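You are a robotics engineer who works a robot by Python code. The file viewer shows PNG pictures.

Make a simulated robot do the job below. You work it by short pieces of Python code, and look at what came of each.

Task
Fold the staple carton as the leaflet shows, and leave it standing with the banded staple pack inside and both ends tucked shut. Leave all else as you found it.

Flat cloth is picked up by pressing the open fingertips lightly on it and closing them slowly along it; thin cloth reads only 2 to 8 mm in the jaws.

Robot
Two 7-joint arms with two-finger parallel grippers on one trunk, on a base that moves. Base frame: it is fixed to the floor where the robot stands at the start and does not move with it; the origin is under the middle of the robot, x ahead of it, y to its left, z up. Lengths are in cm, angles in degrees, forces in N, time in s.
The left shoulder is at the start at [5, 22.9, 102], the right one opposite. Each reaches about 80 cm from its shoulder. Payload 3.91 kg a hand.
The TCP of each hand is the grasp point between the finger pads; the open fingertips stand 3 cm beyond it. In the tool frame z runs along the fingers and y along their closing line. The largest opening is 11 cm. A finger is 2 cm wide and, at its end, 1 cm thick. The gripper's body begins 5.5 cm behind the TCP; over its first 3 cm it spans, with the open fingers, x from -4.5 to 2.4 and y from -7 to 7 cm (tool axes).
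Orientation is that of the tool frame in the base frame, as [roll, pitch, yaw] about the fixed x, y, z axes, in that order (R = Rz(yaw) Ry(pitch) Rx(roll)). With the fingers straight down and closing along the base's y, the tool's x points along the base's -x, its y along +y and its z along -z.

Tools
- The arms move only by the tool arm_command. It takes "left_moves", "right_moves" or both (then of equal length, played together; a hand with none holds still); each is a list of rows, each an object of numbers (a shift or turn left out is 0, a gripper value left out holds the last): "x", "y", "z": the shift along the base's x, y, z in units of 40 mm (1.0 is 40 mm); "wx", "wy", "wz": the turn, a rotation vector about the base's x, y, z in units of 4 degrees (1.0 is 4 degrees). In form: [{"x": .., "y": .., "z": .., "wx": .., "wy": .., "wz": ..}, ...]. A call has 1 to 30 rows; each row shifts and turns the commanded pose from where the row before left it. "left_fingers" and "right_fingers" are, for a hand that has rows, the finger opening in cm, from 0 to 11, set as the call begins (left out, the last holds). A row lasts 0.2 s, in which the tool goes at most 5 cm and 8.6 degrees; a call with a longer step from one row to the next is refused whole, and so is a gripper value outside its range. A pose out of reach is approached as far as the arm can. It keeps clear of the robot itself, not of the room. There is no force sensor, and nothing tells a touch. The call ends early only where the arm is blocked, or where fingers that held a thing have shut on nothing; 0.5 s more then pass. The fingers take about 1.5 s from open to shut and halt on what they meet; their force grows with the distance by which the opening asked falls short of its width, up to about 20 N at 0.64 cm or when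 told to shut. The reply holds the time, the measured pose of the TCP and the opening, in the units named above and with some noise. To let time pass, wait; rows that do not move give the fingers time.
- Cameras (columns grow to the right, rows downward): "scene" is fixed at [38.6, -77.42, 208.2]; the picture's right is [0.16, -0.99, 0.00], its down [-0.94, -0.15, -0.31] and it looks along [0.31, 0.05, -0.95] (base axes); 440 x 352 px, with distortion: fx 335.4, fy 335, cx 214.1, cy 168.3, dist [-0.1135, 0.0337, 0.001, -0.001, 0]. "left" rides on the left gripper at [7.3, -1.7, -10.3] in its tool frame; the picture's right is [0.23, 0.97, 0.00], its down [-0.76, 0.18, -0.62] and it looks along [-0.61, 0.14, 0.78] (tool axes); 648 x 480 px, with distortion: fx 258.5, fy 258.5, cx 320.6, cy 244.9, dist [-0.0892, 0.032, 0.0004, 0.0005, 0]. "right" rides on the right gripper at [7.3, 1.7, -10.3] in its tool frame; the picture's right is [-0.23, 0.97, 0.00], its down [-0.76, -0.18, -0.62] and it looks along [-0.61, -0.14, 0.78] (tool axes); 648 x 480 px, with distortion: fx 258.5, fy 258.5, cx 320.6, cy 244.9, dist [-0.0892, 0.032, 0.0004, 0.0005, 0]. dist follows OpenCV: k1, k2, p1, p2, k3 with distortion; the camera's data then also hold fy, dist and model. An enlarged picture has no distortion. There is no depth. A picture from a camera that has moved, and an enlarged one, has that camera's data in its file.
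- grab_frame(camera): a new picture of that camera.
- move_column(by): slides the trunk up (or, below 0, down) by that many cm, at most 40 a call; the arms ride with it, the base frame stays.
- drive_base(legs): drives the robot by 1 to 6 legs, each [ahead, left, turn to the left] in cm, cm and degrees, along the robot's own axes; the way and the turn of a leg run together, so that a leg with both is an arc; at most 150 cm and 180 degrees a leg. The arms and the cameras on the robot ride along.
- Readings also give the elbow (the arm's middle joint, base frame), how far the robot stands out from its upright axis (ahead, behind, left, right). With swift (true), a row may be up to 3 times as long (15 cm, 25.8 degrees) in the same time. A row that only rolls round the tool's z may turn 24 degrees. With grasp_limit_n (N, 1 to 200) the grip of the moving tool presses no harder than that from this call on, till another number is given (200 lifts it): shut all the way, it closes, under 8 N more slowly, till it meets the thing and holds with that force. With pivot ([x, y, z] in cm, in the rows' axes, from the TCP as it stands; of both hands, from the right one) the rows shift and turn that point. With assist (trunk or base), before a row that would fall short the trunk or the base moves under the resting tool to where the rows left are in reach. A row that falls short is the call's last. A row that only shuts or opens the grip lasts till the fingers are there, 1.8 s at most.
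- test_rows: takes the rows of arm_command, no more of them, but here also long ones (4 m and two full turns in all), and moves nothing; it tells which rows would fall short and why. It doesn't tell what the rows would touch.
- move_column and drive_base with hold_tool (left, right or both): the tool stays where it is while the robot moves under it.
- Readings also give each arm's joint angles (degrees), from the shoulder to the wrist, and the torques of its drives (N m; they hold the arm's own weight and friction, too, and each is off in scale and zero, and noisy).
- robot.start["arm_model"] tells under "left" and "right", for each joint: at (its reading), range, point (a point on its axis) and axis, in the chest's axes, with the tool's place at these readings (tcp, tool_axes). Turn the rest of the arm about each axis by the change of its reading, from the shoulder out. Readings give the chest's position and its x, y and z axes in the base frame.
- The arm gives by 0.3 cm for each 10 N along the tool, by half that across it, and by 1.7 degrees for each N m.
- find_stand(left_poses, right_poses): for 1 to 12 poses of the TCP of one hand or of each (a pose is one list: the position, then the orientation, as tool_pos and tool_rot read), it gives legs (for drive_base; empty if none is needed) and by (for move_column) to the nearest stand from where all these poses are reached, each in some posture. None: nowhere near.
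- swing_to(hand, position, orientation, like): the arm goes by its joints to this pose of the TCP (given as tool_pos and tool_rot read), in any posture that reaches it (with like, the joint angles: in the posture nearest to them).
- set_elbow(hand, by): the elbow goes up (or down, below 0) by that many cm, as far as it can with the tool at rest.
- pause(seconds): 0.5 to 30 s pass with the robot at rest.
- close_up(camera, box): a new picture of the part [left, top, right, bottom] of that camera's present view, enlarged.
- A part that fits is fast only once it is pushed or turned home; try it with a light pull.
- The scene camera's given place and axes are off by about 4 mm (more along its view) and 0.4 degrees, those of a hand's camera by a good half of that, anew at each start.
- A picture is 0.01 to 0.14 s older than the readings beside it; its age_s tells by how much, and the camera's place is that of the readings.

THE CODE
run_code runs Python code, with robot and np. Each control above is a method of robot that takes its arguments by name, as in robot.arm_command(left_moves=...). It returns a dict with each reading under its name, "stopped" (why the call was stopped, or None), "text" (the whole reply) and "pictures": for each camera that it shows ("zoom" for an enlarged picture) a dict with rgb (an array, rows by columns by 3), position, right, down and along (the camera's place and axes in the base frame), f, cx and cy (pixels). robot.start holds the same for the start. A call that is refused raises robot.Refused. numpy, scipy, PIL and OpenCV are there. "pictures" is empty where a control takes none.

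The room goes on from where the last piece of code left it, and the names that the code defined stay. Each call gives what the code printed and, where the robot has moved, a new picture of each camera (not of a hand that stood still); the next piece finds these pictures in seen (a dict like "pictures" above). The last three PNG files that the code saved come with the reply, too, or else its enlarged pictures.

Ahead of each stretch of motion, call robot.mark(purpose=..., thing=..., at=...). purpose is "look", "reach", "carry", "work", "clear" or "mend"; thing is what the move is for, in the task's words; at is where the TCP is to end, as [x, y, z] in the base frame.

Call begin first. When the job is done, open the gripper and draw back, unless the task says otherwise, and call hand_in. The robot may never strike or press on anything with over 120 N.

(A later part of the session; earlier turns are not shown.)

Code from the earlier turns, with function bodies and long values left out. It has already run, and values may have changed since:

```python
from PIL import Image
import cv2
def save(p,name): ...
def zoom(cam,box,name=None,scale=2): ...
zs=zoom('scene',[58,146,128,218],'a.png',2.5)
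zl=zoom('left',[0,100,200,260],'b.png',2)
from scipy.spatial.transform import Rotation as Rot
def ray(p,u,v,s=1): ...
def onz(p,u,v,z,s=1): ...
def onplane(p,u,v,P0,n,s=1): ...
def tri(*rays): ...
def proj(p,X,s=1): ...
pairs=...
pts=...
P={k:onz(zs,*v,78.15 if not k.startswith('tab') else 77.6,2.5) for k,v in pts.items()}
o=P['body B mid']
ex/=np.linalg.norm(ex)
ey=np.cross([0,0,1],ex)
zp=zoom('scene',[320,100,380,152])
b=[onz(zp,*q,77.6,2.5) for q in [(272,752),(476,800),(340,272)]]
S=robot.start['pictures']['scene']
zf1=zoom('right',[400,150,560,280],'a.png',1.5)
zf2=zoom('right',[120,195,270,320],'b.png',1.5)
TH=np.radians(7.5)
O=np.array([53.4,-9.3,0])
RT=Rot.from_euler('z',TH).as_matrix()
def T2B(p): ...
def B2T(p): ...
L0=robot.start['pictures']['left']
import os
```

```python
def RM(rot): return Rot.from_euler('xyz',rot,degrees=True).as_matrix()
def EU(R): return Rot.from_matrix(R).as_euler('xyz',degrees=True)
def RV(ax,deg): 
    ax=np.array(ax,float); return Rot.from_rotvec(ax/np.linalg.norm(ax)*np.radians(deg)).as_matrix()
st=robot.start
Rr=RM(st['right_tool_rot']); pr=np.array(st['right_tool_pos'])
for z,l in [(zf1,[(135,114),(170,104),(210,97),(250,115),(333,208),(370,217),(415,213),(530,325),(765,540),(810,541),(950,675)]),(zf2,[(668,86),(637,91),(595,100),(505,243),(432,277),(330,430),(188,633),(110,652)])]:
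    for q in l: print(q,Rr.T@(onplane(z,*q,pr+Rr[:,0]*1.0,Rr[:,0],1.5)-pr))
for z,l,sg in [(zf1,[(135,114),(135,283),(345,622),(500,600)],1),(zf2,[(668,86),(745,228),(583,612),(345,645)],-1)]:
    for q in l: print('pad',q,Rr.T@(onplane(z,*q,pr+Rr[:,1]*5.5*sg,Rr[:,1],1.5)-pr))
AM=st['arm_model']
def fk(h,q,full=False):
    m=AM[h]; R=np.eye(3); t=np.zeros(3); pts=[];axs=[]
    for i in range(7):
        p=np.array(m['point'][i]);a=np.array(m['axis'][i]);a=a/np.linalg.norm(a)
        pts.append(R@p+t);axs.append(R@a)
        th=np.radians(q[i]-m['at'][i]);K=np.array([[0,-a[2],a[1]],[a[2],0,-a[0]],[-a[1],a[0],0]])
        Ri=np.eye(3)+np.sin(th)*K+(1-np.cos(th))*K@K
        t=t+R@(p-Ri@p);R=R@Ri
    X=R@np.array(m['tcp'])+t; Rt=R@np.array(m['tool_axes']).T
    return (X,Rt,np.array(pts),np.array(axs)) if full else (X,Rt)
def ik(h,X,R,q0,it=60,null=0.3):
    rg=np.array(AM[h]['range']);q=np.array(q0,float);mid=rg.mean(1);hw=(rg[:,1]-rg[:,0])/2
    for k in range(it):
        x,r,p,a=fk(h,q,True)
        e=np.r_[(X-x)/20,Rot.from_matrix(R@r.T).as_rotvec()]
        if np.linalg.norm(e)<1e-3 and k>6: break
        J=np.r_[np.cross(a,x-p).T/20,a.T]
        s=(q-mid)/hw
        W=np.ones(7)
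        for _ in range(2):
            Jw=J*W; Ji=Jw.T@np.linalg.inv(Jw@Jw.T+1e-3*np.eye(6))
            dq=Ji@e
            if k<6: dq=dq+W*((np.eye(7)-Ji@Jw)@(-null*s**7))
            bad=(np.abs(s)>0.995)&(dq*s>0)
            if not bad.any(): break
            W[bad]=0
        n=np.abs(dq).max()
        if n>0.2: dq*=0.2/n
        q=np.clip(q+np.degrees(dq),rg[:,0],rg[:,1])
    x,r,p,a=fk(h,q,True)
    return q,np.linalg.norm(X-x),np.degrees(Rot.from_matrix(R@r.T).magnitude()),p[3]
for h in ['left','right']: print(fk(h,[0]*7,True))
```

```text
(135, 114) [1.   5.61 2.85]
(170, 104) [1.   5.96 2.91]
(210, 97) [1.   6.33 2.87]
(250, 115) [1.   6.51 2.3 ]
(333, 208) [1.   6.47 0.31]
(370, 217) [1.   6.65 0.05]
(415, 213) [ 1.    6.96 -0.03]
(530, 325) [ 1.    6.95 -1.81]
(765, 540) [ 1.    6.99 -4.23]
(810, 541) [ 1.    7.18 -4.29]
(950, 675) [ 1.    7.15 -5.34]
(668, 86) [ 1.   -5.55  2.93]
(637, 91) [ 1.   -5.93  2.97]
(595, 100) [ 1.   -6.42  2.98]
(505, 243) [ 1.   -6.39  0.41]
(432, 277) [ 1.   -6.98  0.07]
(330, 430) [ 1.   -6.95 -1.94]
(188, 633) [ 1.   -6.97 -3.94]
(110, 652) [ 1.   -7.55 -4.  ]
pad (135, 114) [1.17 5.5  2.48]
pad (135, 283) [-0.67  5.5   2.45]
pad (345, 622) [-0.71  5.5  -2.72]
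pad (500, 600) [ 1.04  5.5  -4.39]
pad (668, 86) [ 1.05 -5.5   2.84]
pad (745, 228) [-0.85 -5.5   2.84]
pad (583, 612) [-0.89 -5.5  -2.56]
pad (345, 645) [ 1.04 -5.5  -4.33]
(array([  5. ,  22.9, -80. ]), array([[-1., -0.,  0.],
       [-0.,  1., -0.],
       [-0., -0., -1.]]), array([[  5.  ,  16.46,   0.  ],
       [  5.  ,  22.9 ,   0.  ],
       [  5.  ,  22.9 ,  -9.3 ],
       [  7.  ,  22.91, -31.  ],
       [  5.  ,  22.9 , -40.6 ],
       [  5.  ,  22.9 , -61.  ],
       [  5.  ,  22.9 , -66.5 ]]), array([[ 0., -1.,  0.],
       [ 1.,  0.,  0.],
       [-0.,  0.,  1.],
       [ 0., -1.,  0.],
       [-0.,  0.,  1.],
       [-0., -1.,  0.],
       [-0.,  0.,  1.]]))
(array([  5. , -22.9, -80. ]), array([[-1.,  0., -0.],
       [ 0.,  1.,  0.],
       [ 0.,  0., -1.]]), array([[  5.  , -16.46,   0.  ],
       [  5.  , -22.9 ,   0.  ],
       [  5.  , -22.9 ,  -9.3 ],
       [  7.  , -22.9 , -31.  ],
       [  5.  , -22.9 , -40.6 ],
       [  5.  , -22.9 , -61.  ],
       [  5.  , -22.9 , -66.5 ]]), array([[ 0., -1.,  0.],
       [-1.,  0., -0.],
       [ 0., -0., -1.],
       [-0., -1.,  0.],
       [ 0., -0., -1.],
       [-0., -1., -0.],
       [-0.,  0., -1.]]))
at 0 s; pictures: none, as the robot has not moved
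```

```python
X_,Y_,Z_=np.eye(3)
def tool(z,x):
    z=np.array(z,float);z/=np.linalg.norm(z);x=np.array(x,float);x=x-z*(x@z);x/=np.linalg.norm(x)
    return np.c_[x,np.cross(z,x),z]
def row(p0,R0,p1,R1):
    d=(np.array(p1)-p0)/4; w=np.degrees(Rot.from_matrix(R1@R0.T).as_rotvec())/4
    return dict(x=float(d[0]),y=float(d[1]),z=float(d[2]),wx=float(w[0]),wy=float(w[1]),wz=float(w[2]))
sd=lambda a:np.sin(np.radians(a)); cd=lambda a:np.cos(np.radians(a))
RA_press=tool(-Z_,-X_)
RA_bot=tool([0,-cd(15),sd(15)],-Z_)
RA_top=tool([0,-cd(15),-sd(15)],Z_)
RB_pinch=tool([cd(35),sd(35),0],Y_)
RB_hang=RV(Y_,90)@RB_pinch
RB_dust=tool([sd(20),0,-cd(20)],X_)
RB_pre=tool(Y_,-Z_); RB_close=tool(Y_,Z_)
def plan(cx,cy,rim):
    A=[([21,-11.7,88],RA_press),([21,-11.7,80.7],RA_press),([14.3,-11.7,80.7],RA_press),([14.3,-11.7,92],RA_press),([cx,cy+17,rim-4.2],RA_bot),([cx,cy+4,rim-4.2],RA_bot),([cx,cy+4,rim-4.2],RV(Y_,-90)@RA_bot),([cx,cy+4,rim-4.2],RA_top),([cx,cy+4,81.8],RA_top)]
    B=[([-10,-24,78.2],RB_pinch),([-3.8,-19,78.2],RB_pinch),([-3.8,-12.4,84.4],RB_pinch),([-3.8,-9,83.5],RB_pinch),([-3.8,-12.4,92],RB_pinch),([cx+3.3,cy-1,rim+5.5],RB_hang),([cx+3.3,cy-5,rim+13],RB_hang),([cx-1,cy+3,rim+5],RB_dust),([cx-1,cy,rim+2],RB_dust),([cx,cy-5,rim+10],RB_dust),([cx+3.3,cy-13,rim+8.5],RB_pre),([cx+3.3,cy-7,rim+8.5],RB_pre),([cx+1.5,cy-7,rim+6],RV(Y_,-120)@RB_pre),([cx+1.5,cy-13,rim+6],RB_close),([cx-1.5,cy-7,rim+1],RB_close)]
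    return A,B
def sim(h,seq,chest,q0,verbose=True,head=0):
    q=np.array(q0,float); p,R=fk(h,q); H=RV(Z_,-head)
    for (X,R1) in seq:
        X=H@(np.array(X,float)-chest); R1=H@R1; w=Rot.from_matrix(R1@R.T).as_rotvec()
        n=int(max(np.linalg.norm(X-p)/4,np.degrees(np.linalg.norm(w))/8))+1; me=0;mr=0
        for k in range(1,n+1):
            q,e,er,el=ik(h,p+(X-p)*k/n,Rot.from_rotvec(w*k/n).as_matrix()@R,q); me=max(me,e);mr=max(mr,er)
        if verbose: print(h,X,np.round(q),'err',round(me,1),round(mr,1),'elbow',el)
        p,R=X,R1
    return q
def test_at(h,seq,chest,state):
    # same poses relative to the chest as it stands now
    C=np.array(state['chest axes']).T; c=np.array(state['chest position'])
    p=np.array(state[h+'_tool_pos']);R=RM(state[h+'_tool_rot']);rows=[]
    for X,R1 in seq:
        X=C@(np.array(X,float)-chest)+c;R1=C@R1;rows.append(row(p,R,X,R1));p,R=X,R1
    return robot.test_rows(**{h+'_moves':rows})['text']
chest=np.array([-37,-17,108.])
A,B=plan(6,-17,98)
sim('left',A,chest,st['left_joint angles']); sim('right',B,chest,st['right_joint angles'])
print(test_at('left',A,chest,st)); print(test_at('right',B,chest,st))
```

```text
left [ 58.    5.3 -20. ] [  94.    8. -101.   55.  -81.   84. -134.] err 0.0 0.0 elbow [35.9  25.49  1.85]
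left [ 58.    5.3 -27.3] [  86.    7. -100.   53.  -87.   79. -135.] err 0.0 0.0 elbow [35.89 24.88 -2.65]
left [ 51.3   5.3 -27.3] [  86.   17. -100.   77.  -91.   78. -119.] err 0.0 0.0 elbow [35.18 29.94 -2.2 ]
left [ 51.3   5.3 -16. ] [  99.   18.  -97.   79.  -81.   87. -119.] err 0.0 0.0 elbow [34.84 30.43  4.24]
left [ 43.   17.  -14.2] [  84.   60. -119.   95. -152.  -70. -134.] err 0.9 9.1 elbow [21.83 48.88 -2.59]
left [ 43.    4.  -14.2] [  80.   46. -112.   99. -143.  -52. -144.] err 0.0 0.0 elbow [27.48 43.79 -4.85]
left [ 43.    4.  -14.2] [ 101.   38. -120.   91. -164.  -58. -172.] err 5.0 31.6 elbow [30.22 40.64  3.75]
left [ 43.    4.  -14.2] [ 152.  -18. -144.  139. -164.   62. -172.] err 10.2 71.5 elbow [19.92 12.06 25.  ]
left [ 43.    4.  -26.2] [ 129.  -23. -146.  132. -164.   78. -172.] err 10.5 72.3 elbow [27.87  9.76 16.41]
right [ 27.   -7.  -29.8] [ -35.   33.  -34.  127. -130.  -14. -137.] err 3.0 6.8 elbow [ -9.08 -38.7  -22.73]
right [ 33.2  -2.  -29.8] [ -26.   16.  -32.  120. -132.   -0. -140.] err 0.0 0.0 elbow [ -6.88 -30.19 -27.76]
right [ 33.2   4.6 -23.6] [ -32.   -7.  -32.  126. -147.   17. -144.] err 0.0 0.0 elbow [ -9.91 -17.92 -26.79]
right [ 33.2   8.  -24.5] [ -32.  -11.  -36.  120. -149.   13. -147.] err 0.0 0.0 elbow [ -9.46 -15.76 -26.55]
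right [ 33.2   4.6 -16. ] [ -35.  -18.  -36.  137. -161.   32. -140.] err 0.0 0.0 elbow [-10.55 -12.18 -24.66]
right [46.3 -1.  -4.5] [ 97.  31. -79.  95. -68.  72. -26.] err 1.5 8.8 elbow [ 32.23 -37.4    3.61]
right [46.3 -5.   3. ] [105.  35. -77.  90. -59.  80. -29.] err 0.0 0.0 elbow [ 30.52 -38.96   7.47]
right [42.  3. -5.] [121.  11. -99. 101. -80.  82.  89.] err 0.0 0.0 elbow [ 31.56 -26.67  15.67]
right [42.  0. -8.] [ 119.   16. -101.  107.  -84.   79.   90.] err 0.0 0.0 elbow [ 31.81 -29.51  14.24]
right [43. -5.  0.] [126.  25. -97. 105. -76.  86.  79.] err 0.0 0.0 elbow [ 28.62 -33.99  16.85]
right [ 46.3 -13.   -1.5] [ 78.  61. -78. 100.  -8.  52.  94.] err 0.0 0.0 elbow [ 21.56 -49.02  -2.93]
right [46.3 -7.  -1.5] [ 79.  54. -79. 102. -10.  43.  96.] err 0.0 0.0 elbow [ 24.62 -46.76  -3.27]
right [44.5 -7.  -4. ] [ 53.  49. -49. 106. -36.  47.  -7.] err 0.0 0.0 elbow [ 22.89 -45.4  -11.78]
right [ 44.5 -13.   -4. ] [ 41.  50. -31. 104. -40.  60. -64.] err 0.0 0.0 elbow [ 20.01 -45.82 -14.64]
right [41.5 -7.  -9. ] [ 35.  46. -37. 111. -47.  50. -66.] err 0.0 0.0 elbow [ 19.22 -44.36 -17.39]
left hand would fall short: row 5, 6, 7, 8, 9 (row 5: joint 7 at its end (1 is at the shoulder); short by 6.5 cm and 58.0 degrees; another posture of the arm reaches the last pose; with assist the robot looks for a place from which the rows are in reach)
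right hand would fall short: row 1, 2, 3, 4, 5, 6, 8 (row 1: joint 4 at its end (1 is at the shoulder); short by 20.1 cm and 71.0 degrees; another posture of the arm reaches the last pose; with assist the robot looks for a place from which the rows are in reach)
at 0 s; pictures: scene
```

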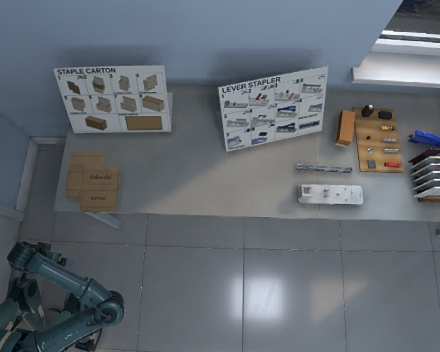

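```python
def plan(cx,cy,rim,yaw):
    RB_pinch=tool([cd(yaw),sd(yaw),0],[-sd(yaw),cd(yaw),0]); RB_hang=RV(Y_,90)@RB_pinch
    RA_mid=tool([0.1,-0.5,-1],[0,-1,0])
    A=[([21,-11.7,88],RA_press),([21,-11.7,80.7],RA_press),([12.5,-11.7,80.7],RA_press),([12.5,-11.7,92],RA_press),([cx+3,cy+17,rim-4],RA_mid),([cx,cy+17,rim-4.2],RA_bot),([cx,cy+4,rim-4.2],RA_bot),([cx,cy+4,rim-4.2],RV(Y_,-90)@RA_bot),([cx,cy+4,rim-4.2],RA_top),([cx,cy+4,81.8],RA_top)]
    B=[([-9,-30,82],RV(RB_pinch[:,2],-30)@RB_pinch),([-5.5,-21,78.2],RB_pinch),([-5.5,-14.4,84.4],RB_pinch),([-5.5,-11,83.5],RB_pinch),([-5.5,-14.4,92],RB_pinch),([cx+3.3,cy-3,rim+5.5],RB_hang),([cx+3.3,cy-8,rim+13],RB_hang),([cx-1,cy+3,rim+5],RB_dust),([cx-1,cy,rim+2],RB_dust),([cx,cy-5,rim+10],RB_dust),([cx+3.3,cy-13,rim+8.5],RB_pre),([cx+3.3,cy-7,rim+8.5],RB_pre),([cx+1.5,cy-7,rim+6],RV(Y_,-120)@RB_pre),([cx+1.5,cy-13,rim+6],RB_close),([cx-1.5,cy-7,rim+1],RB_close)]
    return A,B
for chest,yaw in [(np.array([-41,-24,102.]),65)]:
    A,B=plan(4,-22,98,yaw)
    sim('left',A,chest,st['left_joint angles']); sim('right',B,chest,st['right_joint angles'])
    print(test_at('left',A,chest,st)); print(test_at('right',B,chest,st))
```

```text
left [ 62.   12.3 -14. ] [  99.   10. -100.   43.  -78.   90. -148.] err 0.0 0.0 elbow [35.54 26.56  4.38]
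left [ 62.   12.3 -21.3] [  91.   11.  -99.   44.  -83.   85. -147.] err 0.0 0.0 elbow [35.81 26.85  0.27]
left [ 53.5  12.3 -21.3] [  93.   26.  -99.   79.  -86.   83. -128.] err 0.0 0.0 elbow [33.72 34.67  1.23]
left [ 53.5  12.3 -10. ] [ 106.   25.  -98.   76.  -76.   92. -130.] err 0.0 0.0 elbow [32.93 34.19  7.59]
left [48. 19. -8.] [105.  55. -93.  99. -65.  75. -47.] err 0.0 0.0 elbow [23.89 47.08  4.85]
left [45.  19.  -8.2] [  36.   -7.   37.  116.  -81.  115. -172.] err 9.6 40.9 elbow [ 24.25  20.28 -24.24]
left [45.   6.  -8.2] [   6.  -12.    4.  115.  -85.  104. -172.] err 13.5 67.5 elbow [ 10.25  16.58 -29.96]
left [45.   6.  -8.2] [  27.   10.   -3.  135.  -87.  104. -172.] err 14.7 121.8 elbow [ 20.47  28.15 -26.42]
left [45.   6.  -8.2] [ 162.  -12. -145.  140. -164.   55. -172.] err 15.4 129.7 elbow [15.83 15.37 28.12]
left [ 45.    6.  -20.2] [ 142.  -23. -146.  137. -164.   78. -172.] err 11.9 73.9 elbow [23.43  9.76 21.28]
right [ 32.  -6. -20.] [  17.   63.  -61.  134. -131.   -7. -126.] err 0.5 1.2 elbow [ 10.58 -49.63 -14.81]
right [ 35.5   3.  -23.8] [  14.   37.  -57.  120. -117.    6. -121.] err 0.0 0.0 elbow [ 12.47 -40.26 -24.65]
right [ 35.5   9.6 -17.6] [   5.   11.  -42.  124. -135.   33. -117.] err 0.0 0.0 elbow [  9.13 -27.7  -30.41]
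right [ 35.5  13.  -18.5] [   4.    5.  -44.  119. -139.   33. -120.] err 0.0 0.0 elbow [  8.72 -24.23 -30.81]
right [ 35.5   9.6 -10. ] [   9.    2.  -37.  131. -142.   50. -109.] err 0.0 0.0 elbow [ 11.4  -22.78 -30.4 ]
right [48.3 -1.   1.5] [ 66.  23. -35.  94. -79.  78. -29.] err 0.0 0.0 elbow [ 32.13 -33.94 -10.35]
right [48.3 -6.   9. ] [ 78.  30. -37.  88. -67.  81. -29.] err 0.0 0.0 elbow [ 32.19 -37.37  -4.04]
right [44.  5.  1.] [124.   6. -95.  88. -76.  88.  81.] err 0.0 0.0 elbow [ 30.82 -24.27  17.22]
right [44.  2. -2.] [123.  12. -98.  96. -77.  83.  82.] err 0.0 0.0 elbow [ 30.82 -27.3   16.7 ]
right [45. -3.  6.] [131.  18. -97.  91. -70.  89.  71.] err 0.0 0.0 elbow [ 27.82 -30.77  19.55]
right [ 48.3 -11.    4.5] [ 89.  56. -80.  95.  -7.  51. 101.] err 0.0 0.0 elbow [ 24.18 -47.34  -0.1 ]
right [48.3 -5.   4.5] [ 90.  48. -81.  97.  -8.  42. 102.] err 0.0 0.0 elbow [ 27.03 -44.8    0.15]
right [46.5 -5.   2. ] [ 65.  45. -52. 102. -37.  46.   1.] err 0.0 0.0 elbow [ 26.42 -43.61  -8.79]
right [ 46.5 -11.    2. ] [ 53.  45. -34. 100. -43.  59. -55.] err 0.0 0.0 elbow [ 24.08 -44.22 -12.11]
right [43.5 -5.  -3. ] [ 47.  43. -40. 109. -49.  48. -56.] err 0.0 0.0 elbow [ 23.45 -43.03 -14.82]
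left hand would fall short: row 8, 9, 10 (row 8: joint 5, 7 at its end (1 is at the shoulder); short by 0.1 cm and 33.0 degrees; another posture of the arm reaches the last pose; with assist the robot looks for a place from which the rows are in reach)
right hand would fall short: row 1, 8, 9 (row 1: joint 4 at its end (1 is at the shoulder); short by 10.3 cm and 43.0 degrees; another posture of the arm reaches the last pose; with assist the robot looks for a place from which the rows are in reach)
at 0 s; pictures: scene
```

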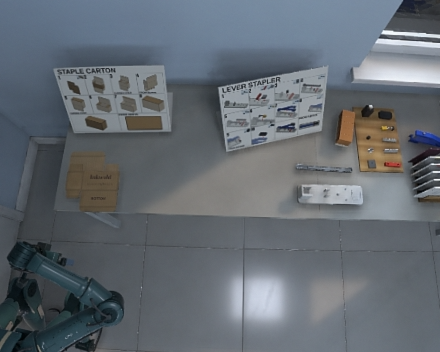

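```python
RA_press=tool(-Z_,-Y_)
yaw=60
RB_pinch=tool([cd(yaw),sd(yaw),0],[-sd(yaw),cd(yaw),0]); RB_hang=RV(Y_,90)@RB_pinch
cx,cy,rim=4,-22,98
RA_mid=tool([0,-1,-1],X_)
A=[([20,-11.7,88],RA_press),([20,-11.7,80.7],RA_press),([11.5,-11.7,80.7],RA_press),([11.5,-11.7,92],RA_press),([cx+3,cy+20,rim-4],RA_mid),([cx,cy+17,rim-4.2],RA_bot),([cx,cy+4,rim-4.2],RA_bot),([cx,cy+4,rim-4.2],RV(Y_,-90)@RA_bot),([cx,cy+4,rim-4.2],RA_top),([cx,cy+4,81.8],RA_top)]
B=[([-7,-33,78.2],RB_pinch),([-5.5,-21,78.2],RB_pinch),([-5.5,-14.4,84.4],RB_pinch),([-5.5,-11,83.5],RB_pinch),([-5.5,-14.4,92],RB_pinch)]
chest=np.array([-41,-24,102.])
sim('left',A,chest,st['left_joint angles']); sim('right',B,chest,st['right_joint angles'])
print(test_at('left',A,chest,st)); print(test_at('right',B,chest,st))
B=[([-8,-36,84],tool([0,1,-0.4],-X_))]+B
sim('right',B,chest,st['right_joint angles']);print(test_at('right',B,chest,st))
```

```text
left [ 61.   12.3 -14. ] [ 101.   13. -104.   49.  -74.   88.  -55.] err 0.0 0.0 elbow [35.21 27.76  5.34]
left [ 61.   12.3 -21.3] [  93.   13. -103.   50.  -80.   83.  -54.] err 0.0 0.0 elbow [35.61 28.04  1.13]
left [ 52.5  12.3 -21.3] [  95.   27. -101.   82.  -85.   82.  -36.] err 0.0 0.0 elbow [33.47 35.19  1.91]
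left [ 52.5  12.3 -10. ] [ 107.   26. -100.   79.  -74.   91.  -38.] err 0.0 0.0 elbow [32.53 34.76  8.16]
left [48. 22. -8.] [ 98.  61. -91.  92. -47.  73.  27.] err 0.0 0.0 elbow [21.44 49.16  2.26]
left [45.  19.  -8.2] [ 64.  65. -80.  94.  11.  66.  68.] err 0.0 0.0 elbow [18.66 50.1  -6.2 ]
left [45.   6.  -8.2] [ 63.  51. -78. 100.   9.  46.  65.] err 0.0 0.0 elbow [24.07 45.59 -9.3 ]
left [45.   6.  -8.2] [ 62.  43. -64.  91. -23.  63.   6.] err 0.0 0.0 elbow [ 26.35  42.89 -10.47]
left [45.   6.  -8.2] [ 58.  48. -54. 105. -53.  51. -55.] err 0.0 0.0 elbow [ 24.24  44.76 -10.81]
left [ 45.    6.  -20.2] [ 44.  45. -55.  99. -53.  50. -73.] err 0.0 0.0 elbow [ 21.9   43.59 -15.86]
right [ 34.   -9.  -23.8] [  40.   67.  -90.  127. -111.  -25. -113.] err 0.0 0.0 elbow [ 14.06 -50.53 -10.92]
right [ 35.5   3.  -23.8] [  49.   42.  -99.  122.  -68.  -29. -155.] err 0.0 0.0 elbow [ 23.12 -42.36 -16.06]
right [ 35.5   9.6 -17.6] [  82.   22. -121.  125.  -45.  -54. -152.] err 0.0 0.0 elbow [ 33.86 -33.12  -5.26]
right [ 35.5  13.  -18.5] [  83.   13. -123.  120.  -43.  -58. -149.] err 0.0 0.0 elbow [ 35.2  -28.5   -4.65]
right [ 35.5   9.6 -10. ] [ 103.   18. -125.  132.  -32.  -59. -144.] err 0.0 0.0 elbow [ 34.42 -31.09   5.67]
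every row is in reach
every row is in reach
right [ 33. -12. -18.] [  39.   72.  -57.  127.  -50.   41. -160.] err 0.0 0.0 elbow [ 12.96 -51.85  -7.97]
right [ 34.   -9.  -23.8] [ -22.   24.   -8.  127.  -82.   40. -165.] err 0.0 0.0 elbow [ -3.68 -35.41 -27.08]
right [ 35.5   3.  -23.8] [  -3.   24.  -39.  122. -116.   19. -136.] err 0.0 0.0 elbow [  5.   -34.36 -28.87]
right [ 35.5   9.6 -17.6] [  -3.    3.  -38.  125. -141.   37. -122.] err 0.0 0.0 elbow [  4.91 -23.52 -31.06]
right [ 35.5  13.  -18.5] [  -3.   -2.  -41.  120. -145.   35. -124.] err 0.0 0.0 elbow [  4.74 -20.66 -30.98]
right [ 35.5   9.6 -10. ] [   3.   -4.  -37.  132. -150.   52. -111.] err 0.0 0.0 elbow [  8.33 -19.61 -30.71]
right hand would fall short: row 4 (row 4: the arm would meet the robot's body; short by 2.1 cm and 0.0 degrees; another posture of the arm reaches the last pose; with assist the robot looks for a place from which the rows are in reach)
at 0 s; pictures: scene
```

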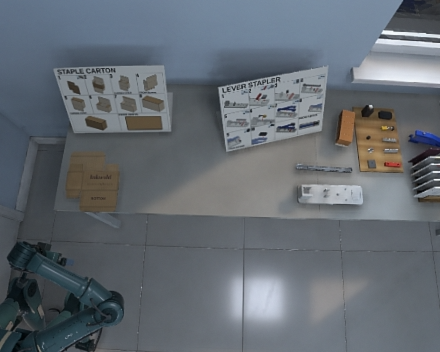

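```python
ST=dict(robot.start)
def upd(r):
    for k,v in r.items():
        if k not in('pictures','text'): ST[k]=v
    return r
def pose(h): return B2T(ST[h+'_tool_pos']),RT.T@RM(ST[h+'_tool_rot'])
def ang(Ra,Rb): return np.degrees(Rot.from_matrix(Ra@Rb.T).as_rotvec())
def status():
    print('t',ST['clock'],'stopped',ST['stopped'],'chest',B2T(ST['chest position']),ang(np.array(ST['chest axes']).T,RT))
    for h in['left','right']:
        p,R=pose(h);print(h,p,'z',R[:,2],'x',R[:,0],'grip',ST[h+'_grip_width'],'q',ST[h+'_joint angles'],'tau',ST[h+'_joint torques'])
def mark(purpose,thing,at): robot.mark(purpose=purpose,thing=thing,at=[float(round(v,2)) for v in T2B(at)])
def TC(p):
    q=dict(p); q['position']=B2T(p['position'])
    for k in['right','down','along']: q[k]=RT.T@np.array(p[k])
    return q
mark('reach','staple carton',[6.5,-17.5,101.8])
r=upd(robot.drive_base(legs=[[13.6,-39.3,7.5]])); print(r['text']); status()
```

```text
clock: 4.0
left_tool_pos: [62.62, -25.4, 101.94]
left_tool_rot: [180.0, 0.0, -172.1]
left_grip_width: 11.0
left_joint angles: [100.7, 17.5, -70.0, 79.7, -83.4, 114.4, -114.6]
left_joint torques: [14.63, -0.33, 5.31, 1.7, 0.03, 0.15, 0.02]
left_elbow: [45.88, -3.35, 107.96]
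right_tool_pos: [53.94, -56.02, 95.27]
right_tool_rot: [-179.9, 0.0, -172.2]
right_grip_width: 10.98
right_joint angles: [83.9, 55.4, -56.8, 123.7, -76.5, 115.1, -109.7]
right_joint torques: [9.43, 0.19, 5.43, -2.23, 0.02, 0.05, -0.08]
right_elbow: [46.54, -81.96, 100.81]
trunk travel left (down, up): [-24.0, 26.3]
robot x, y, heading: [16.26, -38.15, 7.8]
stands out: [52.1, 29.5, 37.5, 54.3]
chest position: [16.25, -38.29, 101.99]
chest axes: [[0.9906, 0.1367, 0.0], [-0.1367, 0.9906, -0.0004], [0.0, 0.0004, 1.0]]
t 4.0 stopped None chest [-40.62 -23.89 101.99] [-0.02 -0.    0.36]
left [  7.04 -17.17 101.94] z [-0.  0. -1.] x [-1.   -0.01  0.  ] grip 11.0 q [100.7, 17.5, -70.0, 79.7, -83.4, 114.4, -114.6] tau [14.63, -0.33, 5.31, 1.7, 0.03, 0.15, 0.02]
right [ -5.56 -46.39  95.27] z [ 0. -0. -1.] x [-1.   -0.01 -0.  ] grip 10.98 q [83.9, 55.4, -56.8, 123.7, -76.5, 115.1, -109.7] tau [9.43, 0.19, 5.43, -2.23, 0.02, 0.05, -0.08]
at 4 s; pictures: scene, right, left
```

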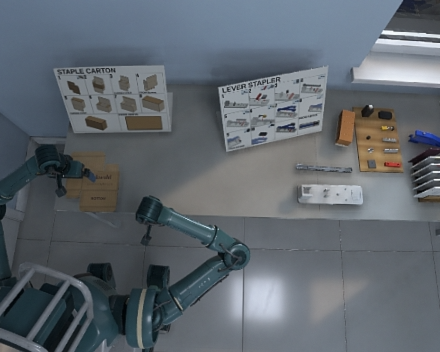

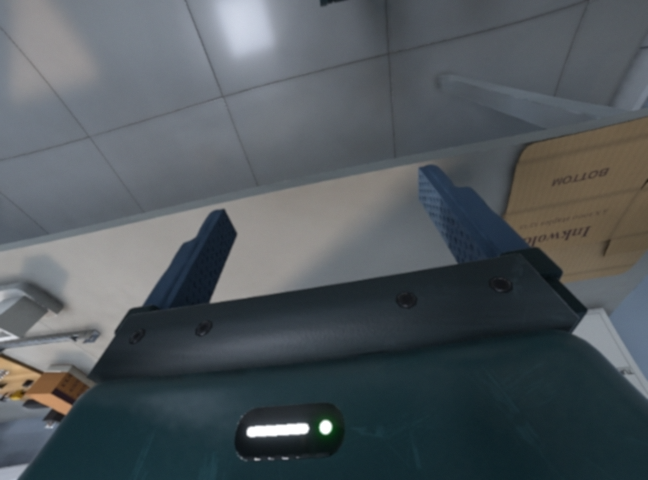

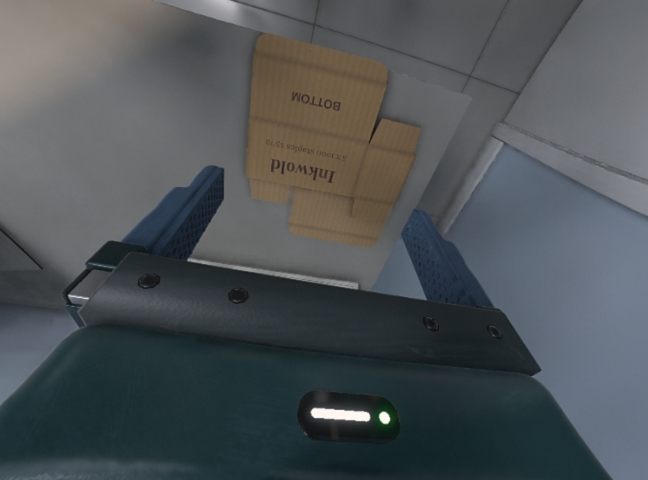

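```python
zl2=TC(zoom('left',[235,25,480,255],'a.png',2.5))
zr2=TC(zoom('right',[490,110,648,290],'b.png',2))
zs2=TC(zoom('scene',[120,185,190,255],'c.png',2))
```

```text
at 4 s; pictures: a.png, b.png, c.png
```

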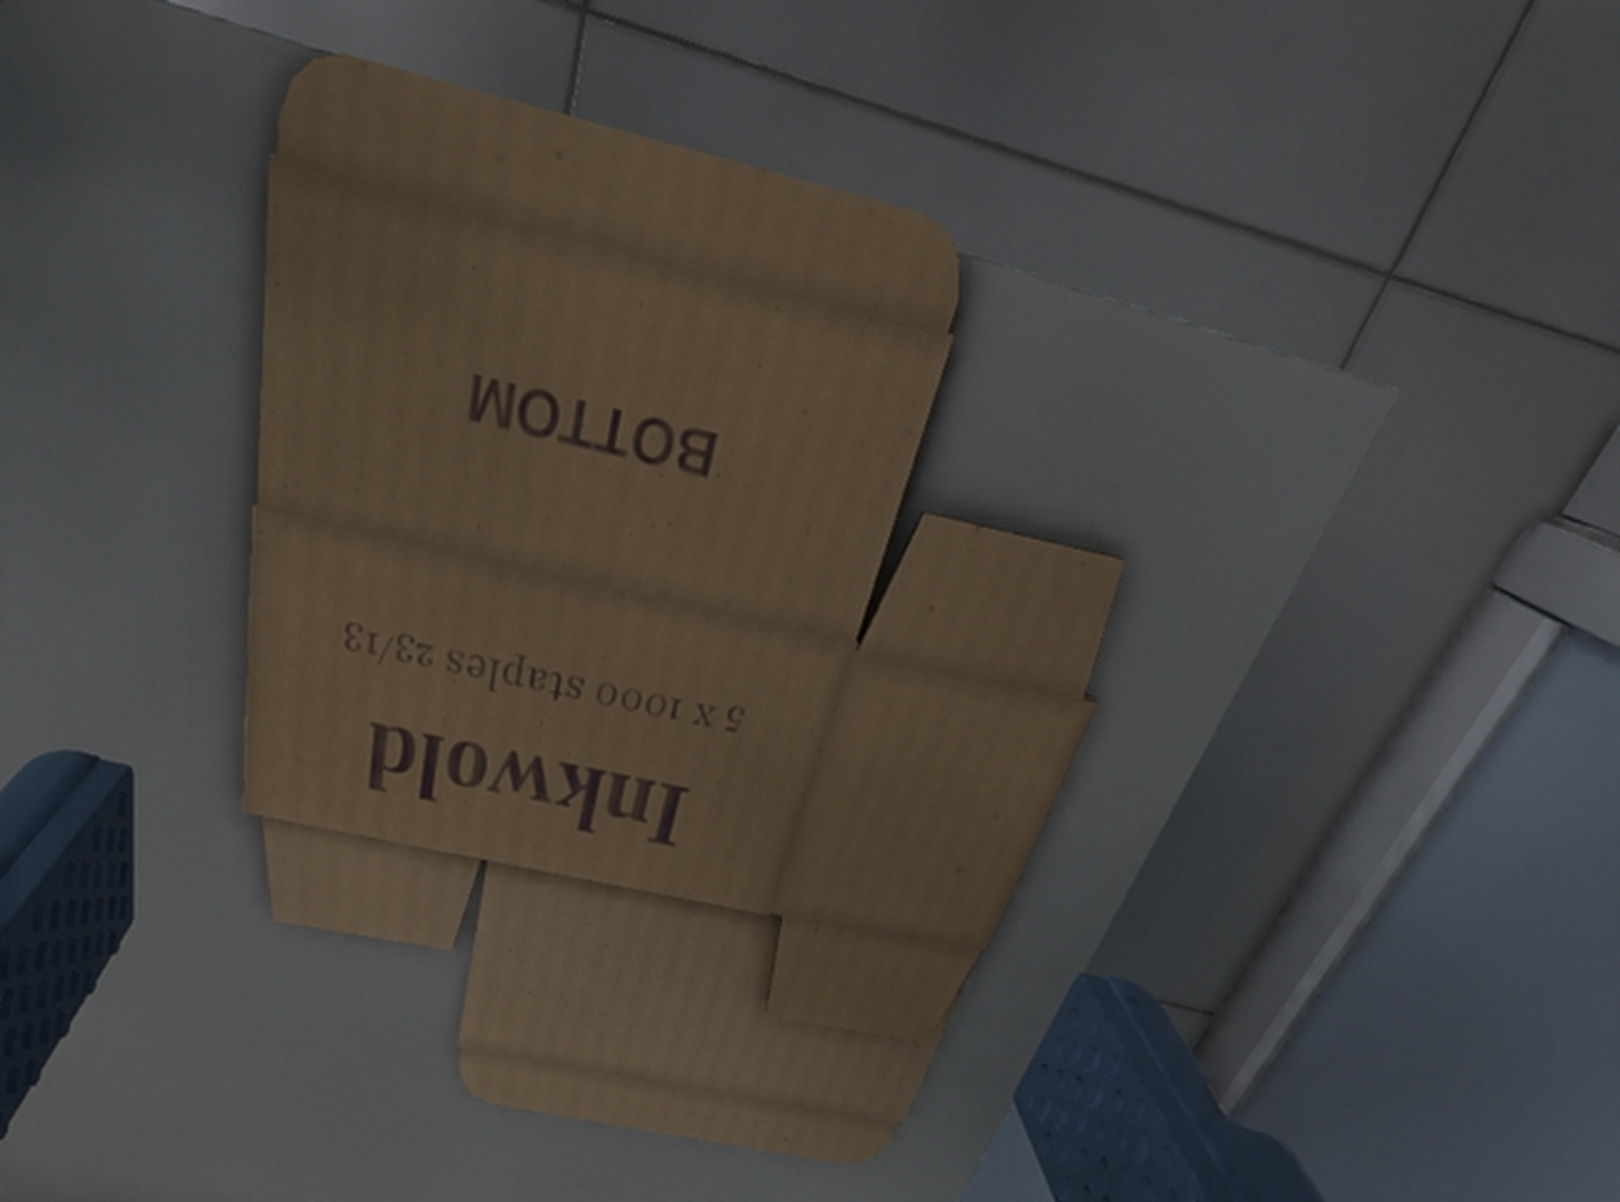

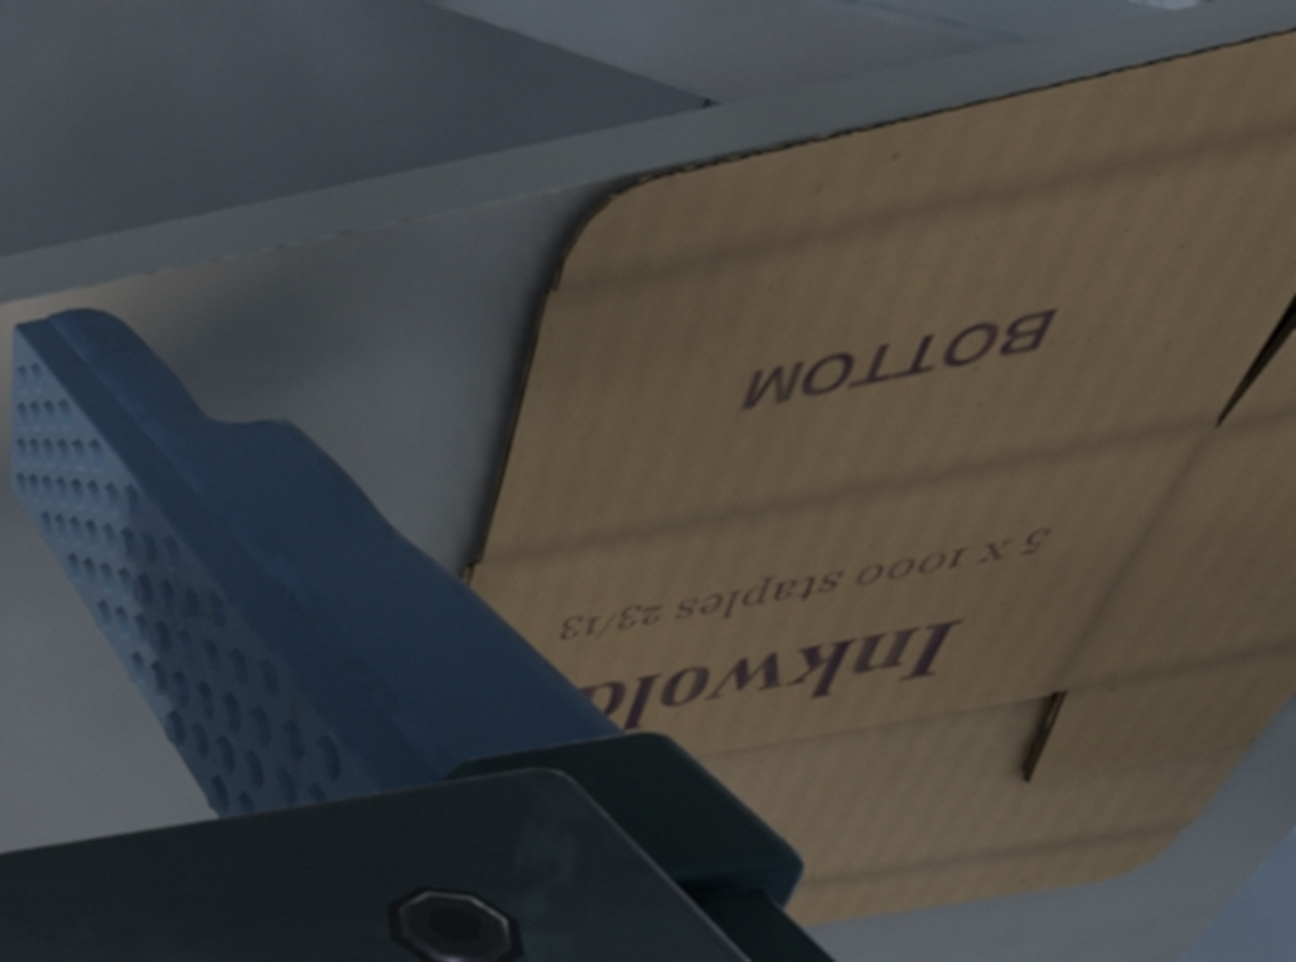

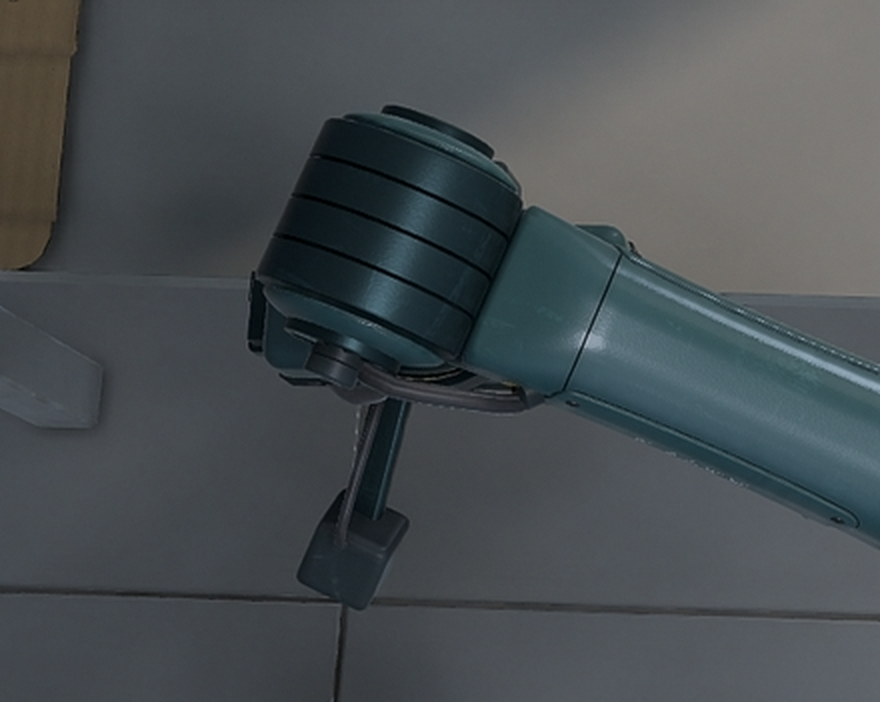

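```python
from scipy.optimize import least_squares
zsT=TC(zs); zlT=TC(zl); zf1T=TC(zf1); zf2T=TC(zf2)
OBS=[] # cam, pic, scale, point name or xyz, uv
def add(cam,pic,s,d):
    for k,uv in d.items(): OBS.append((cam,pic,s,k,uv))
add('scene',zsT,2.5,{'tc':(62,772),'dBLo':(220,632),'dBLi':(377,630),'notch':(406,531),'tuckL':(384,737),'tuckR':(839,737),'TR':(884,311),'dTRr':(867,220),'dTRl':(714,221),'dTLr':(424,217),'BL':(211,532),'BR':(864,538),'Tmid':(426,312),'M':(707,648),'B':(534,648)})
add('left',zlT,2,{'tc':(1211,239),'dBLo':(1046,435),'dBLi':(810,423),'notch':(843,552),'tuckL':(712,262),'TR':(393,770),'dTRr':(498,863),'M':(304,365),'B':(562,381)})
add('left',zl2,2.5,{'tc':(1399,389),'dBLo':(1123,560),'dBLi':(924,514),'notch':(858,648),'tuckL':(952,335),'tuckR':(270,154),'TR':(245,811),'dTRr':(273,919),'dTRl':(450,949),'dTLr':(768,1011),'BL':(1095,703),'BR':(253,506),'Tmid':(782,915),'M':(473,375),'B':(718,432)})
add('right',zr2,2,{'notch':(1218,425),'tuckR':(553,291),'dTLr':(1032,780),'Tmid':(1064,692),'BR':(473,566),'M':(757,373),'B':(1057,309)})
pl,Rl=pose('left');pr,Rr=pose('right')
OBS+= [('left',zl2,2.5,pl+Rl@[1,-5.5,3],(133,764)),('left',zl2,2.5,pl+Rl@[-1,-5.5,3],(133,921)),('left',zl2,2.5,pl+Rl@[1,5.5,3],(1084,971)),('left',zl2,2.5,pl+Rl@[-1,5.5,3],(1014,1100))]
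p0=B2T(st['right_tool_pos']);R0=RT.T@RM(st['right_tool_rot'])
OBS+= [('right',zf1T,1.5,p0+R0@[1,5.5,3],(134,112)),('right',zf1T,1.5,p0+R0@[-1,5.5,3],(134,285)),('right',zf2T,1.5,p0+R0@[1,-5.5,3],(668,84)),('right',zf2T,1.5,p0+R0@[-1,-5.5,3],(746,229))]
CAL={c:np.zeros(6) for c in['scene','left','right']}
def fix(p,c):
    A=np.c_[p['right'],p['down'],p['along']];q=dict(p);q['position']=p['position']+A@c[:3]
    A=A@Rot.from_rotvec(np.radians(c[3:])).as_matrix();q['right'],q['down'],q['along']=A.T;return q
def bundle():
    names=sorted({o[3] for o in OBS if isinstance(o[3],str)});cams=['scene','left','right']
    pics=[];[pics.append(id(o[1])) for o in OBS if id(o[1]) not in pics]
    x0=np.r_[np.zeros(18+6*len(pics)),np.concatenate([tri(*[ray(o[1],*o[4],o[2]) for o in OBS if isinstance(o[3],str) and o[3]==n])[0] for n in names])]
    n0=18+6*len(pics)
    def res(x):
        r=[x[:6]/[.4,.4,.7,.4,.4,.4],x[6:18]/0.22,x[18:n0]/0.05]
        for cam,pic,s,k,uv in OBS:
            c=x[6*cams.index(cam):][:6]
            if isinstance(k,str) and cam!='scene': c=c+x[18+6*pics.index(id(pic)):][:6]
            X=x[n0+3*names.index(k):][:3] if isinstance(k,str) else k
            r.append((proj(fix(pic,c),X,s)[0]-uv)/(2 if isinstance(k,str) else 5))
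        return np.concatenate(r)
    so=least_squares(res,x0)
    for i,c in enumerate(cams): CAL[c]=so.x[6*i:6*i+6]
    print('cost',so.cost,CAL)
    return {n:so.x[n0+3*i:][:3] for i,n in enumerate(names)},so
Q,so=bundle()
for k,v in Q.items(): print(k,v)
print(so.fun[-16:]*5)
zz=fix(zl2,CAL['left'])
for q in [(458,1045),(908,1120),(490,1102),(858,1162),(484,862)]: print(onz(zz,*q,Q['tc'][2]+0.15,2.5))
for q in [(170,2),(330,52),(965,256),(1180,320)]: print(onz(zz,*q,Q['tc'][2],2.5))
for q in [(345,56),(915,211)]: print(onz(zz,*q,Q['tuckL'][2],2.5))
```

```text
cost 9.842470591522407 {'scene': array([-0.06, -0.01,  0.11, -0.11, -0.01,  0.07]), 'left': array([-0.03,  0.11, -0.03,  0.02,  0.11, -0.11]), 'right': array([-0.05, -0.07,  0.27, -0.07,  0.09, -0.09])}
B [  4.4  -15.36  78.38]
BL [ 8.42 -3.24 77.  ]
BR [  8.57 -25.84  78.28]
M [  4.58 -21.07  78.43]
TR [ 16.51 -25.57  78.31]
Tmid [16.08 -9.92 78.27]
dBLi [  4.87 -10.    78.37]
dBLo [ 4.73 -4.68 78.09]
dTLr [19.38 -9.28 78.3 ]
dTRl [ 19.63 -19.28  78.12]
dTRr [ 19.85 -24.56  78.14]
notch [  8.25 -10.46  78.36]
tc [-0.12  0.02 77.61]
tuckL [  1.29 -10.78  78.32]
tuckR [  1.67 -25.86  78.42]
[-0.04 -1.41  0.22  4.59 -1.07 -1.62 -1.47  1.36 -0.43 -3.65 -1.72  0.94 -0.32 -2.39  2.83  3.16]
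[ 23.33 -18.47  77.76]
[22.73 -3.16 77.76]
[ 25.34 -17.06  77.76]
[24.86 -4.16 77.76]
[ 16.8  -18.77  77.76]
[ -0.16 -28.17  77.61]
[ -0.16 -24.96  77.61]
[ -0.05 -10.9   77.61]
[-0.09 -5.65 77.61]
[ -0.17 -24.53  78.32]
[ -0.53 -12.42  78.32]
at 4 s; pictures: none, as the robot has not moved
```

```python
CMD={h:pose(h) for h in['left','right']}
def handpts(h,p,R,g):
    b=lambda xs,ys,zs:np.array([[x,y,z] for x in xs for y in ys for z in zs],float)
    sg=-1 if h=='left' else 1
    L=np.r_[b([-1,1],[-g/2-1,-g/2,g/2,g/2+1],[3,1.5]),b([-1,1],[-g/2-1.5,g/2+1.5],[0,-2,-4]),b([-4.5,-1,2.4],[-7,-3.5,0,3.5,7],[-5.5,-8.5]),b([-5,0,5],[-5,0,5],[-11,-15,-19,-23]),b([6,9.8],[1.7*sg-1.8,1.7*sg+1.8],[-9,-13])]
    return p+L@R.T
def tableclear(h,p,R,g):
    W=handpts(h,p,R,g); d=np.c_[np.maximum(0,-0.1-W[:,0]),np.maximum(0,W[:,1]),np.maximum(0,np.maximum(W[:,2]-ZT,70-W[:,2]))]
    return np.linalg.norm(d,axis=1).min()
ZT=77.8
def path(h,wps,v=3.5,w=7.5,n=None):
    p,R=CMD[h];segs=[]
    for wp in wps:
        X=np.array(wp[0],float);R1=R if wp[1] is None else wp[1];k=wp[2] if len(wp)>2 else 1
        rv=ang(R1,R);segs.append((p,R,X,rv,max(np.linalg.norm(X-p)/v,np.linalg.norm(rv)/w,1e-6)/k));p,R=X,R1
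    T=np.r_[0,np.cumsum([s[4] for s in segs])]
    if n is None: n=max(1,int(np.ceil(T[-1]-1e-6)))
    out=[]
    for t in np.linspace(0,T[-1],n+1)[1:]:
        i=min(np.searchsorted(T,t,side='left')-1,len(segs)-1);a,Ra,b,rv,d=segs[i];f=(t-T[i])/d
        out.append((a+(b-a)*f,Rot.from_rotvec(np.radians(rv)*f).as_matrix()@Ra))
    return out
def torows(h,ps):
    p,R=CMD[h];rows=[]
    for X,R1 in ps: rows.append(row(T2B(p),RT@R,T2B(X),RT@R1));p,R=X,R1
    return rows
def go(left=None,right=None,lf=None,rf=None,v=3.5,w=7.5,test=False,nmin=1,quiet=False,**kw):
    W={h:x for h,x in[('left',left),('right',right)] if x is not None};F={'left':lf,'right':rf}
    n=max([len(path(h,x,v,w)) for h,x in W.items()]+[nmin])
    PS={h:path(h,x,v,w,n) for h,x in W.items()}
    if test:
        for h in PS: print(h,n,'rows; table clearance',np.round([tableclear(h,p,R,F[h] if F[h] is not None else ST[h+'_grip_width']) for p,R in PS[h]],1))
        idx=np.unique(np.round(np.linspace(0,n-1,min(n,30))).astype(int))
        t=robot.test_rows(**{h+'_moves':torows(h,[PS[h][i] for i in idx]) for h in PS})['text'];print(t);return t.startswith('every row')
    for i in range(0,n,30):
        a={h+'_moves':torows(h,PS[h][i:i+30]) for h in PS}
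        if i==0:
            for h in PS:
                if F[h] is not None: a[h+'_fingers']=float(F[h])
        r=upd(robot.arm_command(**a,**kw))
        for h in PS: CMD[h]=PS[h][i:i+30][-1]
        bad=False
        for h in PS:
            p,R=pose(h);e=p-CMD[h][0];er=ang(R,CMD[h][1])
            print(h,'at',p,'err',e,er,'grip',ST[h+'_grip_width'],'' if quiet else ('q',ST[h+'_joint angles'],'tau',ST[h+'_joint torques']))
            bad|=np.linalg.norm(e)>1.2 or np.linalg.norm(er)>4
        if r['stopped'] or bad:
            print(r['text']);raise RuntimeError('stopped or off')
    return r
def stay(h): return [CMD[h]]
RC=RV(Z_,1.4)
RA_press=RC@tool(-Z_,-Y_); RB_pinch=RC@tool([cd(60),sd(60),0],[-sd(60),cd(60),0])
kw=dict(left=[([19.8,-11.9,82.8],RA_press)],right=[([-5.5,-33,78.3],RB_pinch)],lf=2.5,rf=2.5)
if go(test=True,**kw):
    mark('reach','staple carton',[19.8,-11.9,82.8])
    go(**kw); status()
```

```text
left 13 rows; table clearance [19.7 18.2 16.7 15.3 13.8 12.3 10.8  9.4  7.9  6.4  4.9  3.5  2. ]
right 13 rows; table clearance [13.7 12.3 10.9  9.6  8.4  7.2  6.2  5.2  4.4  3.8  3.4  3.2  3.1]
every row is in reach
left at [ 19.8  -11.89  82.76] err [-0.    0.01 -0.04] [-0.1 -0.1 -0.1] grip 2.44 ('q', [91.2, 14.3, -93.3, 52.6, -87.3, 88.3, -50.9], 'tau', [16.96, -1.29, 4.44, 1.97, -0.02, 0.12, 0.06])
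right at [ -5.62 -33.06  78.23] err [-0.12 -0.06 -0.07] [-0.14 -0.04  0.1 ] grip 2.51 ('q', [-15.1, 40.0, -18.6, 124.9, -66.4, 26.6, -172.4], 'tau', [2.79, 3.51, 3.8, 4.14, 0.57, -0.21, -0.12])
t 7.2 stopped None chest [-40.53 -24.02 101.92] [-0.    0.01  0.36]
left [ 19.8  -11.89  82.76] z [ 0. -0. -1.] x [ 0.02 -1.    0.  ] grip 2.44 q [91.2, 14.3, -93.3, 52.6, -87.3, 88.3, -50.9] tau [16.96, -1.29, 4.44, 1.97, -0.02, 0.12, 0.06]
right [ -5.62 -33.06  78.23] z [ 0.48  0.88 -0.  ] x [-0.88  0.48 -0.  ] grip 2.51 q [-15.1, 40.0, -18.6, 124.9, -66.4, 26.6, -172.4] tau [2.79, 3.51, 3.8, 4.14, 0.57, -0.21, -0.12]
at 7 s; pictures: scene, right, left
```

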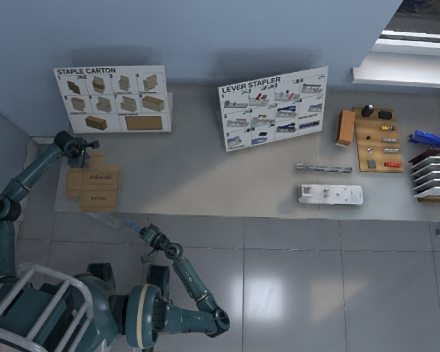

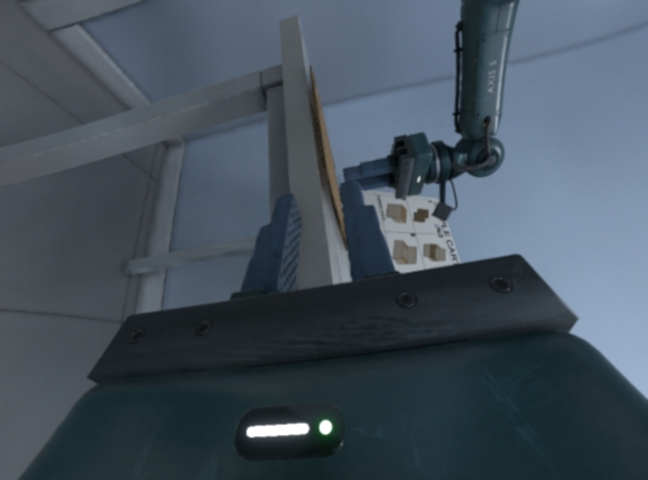

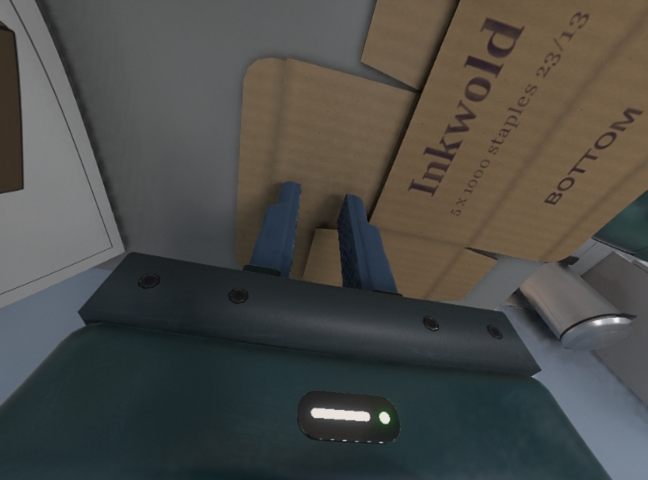

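```python
def Z(cam,box,name=None,scale=2): return fix(TC(zoom(cam,box,name,scale)),CAL[cam])
zr3=Z('right',[270,10,400,270],'a.png',2.5)
zl3=Z('left',[225,30,520,290],'b.png',2)
go(test=True,right=[([-3.6,-21.3,78.3],None),([-3.6,-19.3,82.5],None),([-3.6,-14.7,84.5],None),([-3.6,-11.4,83.6],None),([-3.6,-14.7,84.5],None),([-3.6,-17,92],None),([7.3,-25,104],RV(Y_,90)@RC.T@RB_pinch)],rf=0.2)
```

```text
right 23 rows; table clearance [ 2.5  2.   1.5  1.5  2.2  2.2  2.2  2.2  2.9  5.5  7.8  8.7  9.7 10.8 12.  13.4 14.8 16.3 17.9 19.6 21.4 22.7 23.8]
every row is in reach
at 7 s; pictures: scene, a.png, b.png
```

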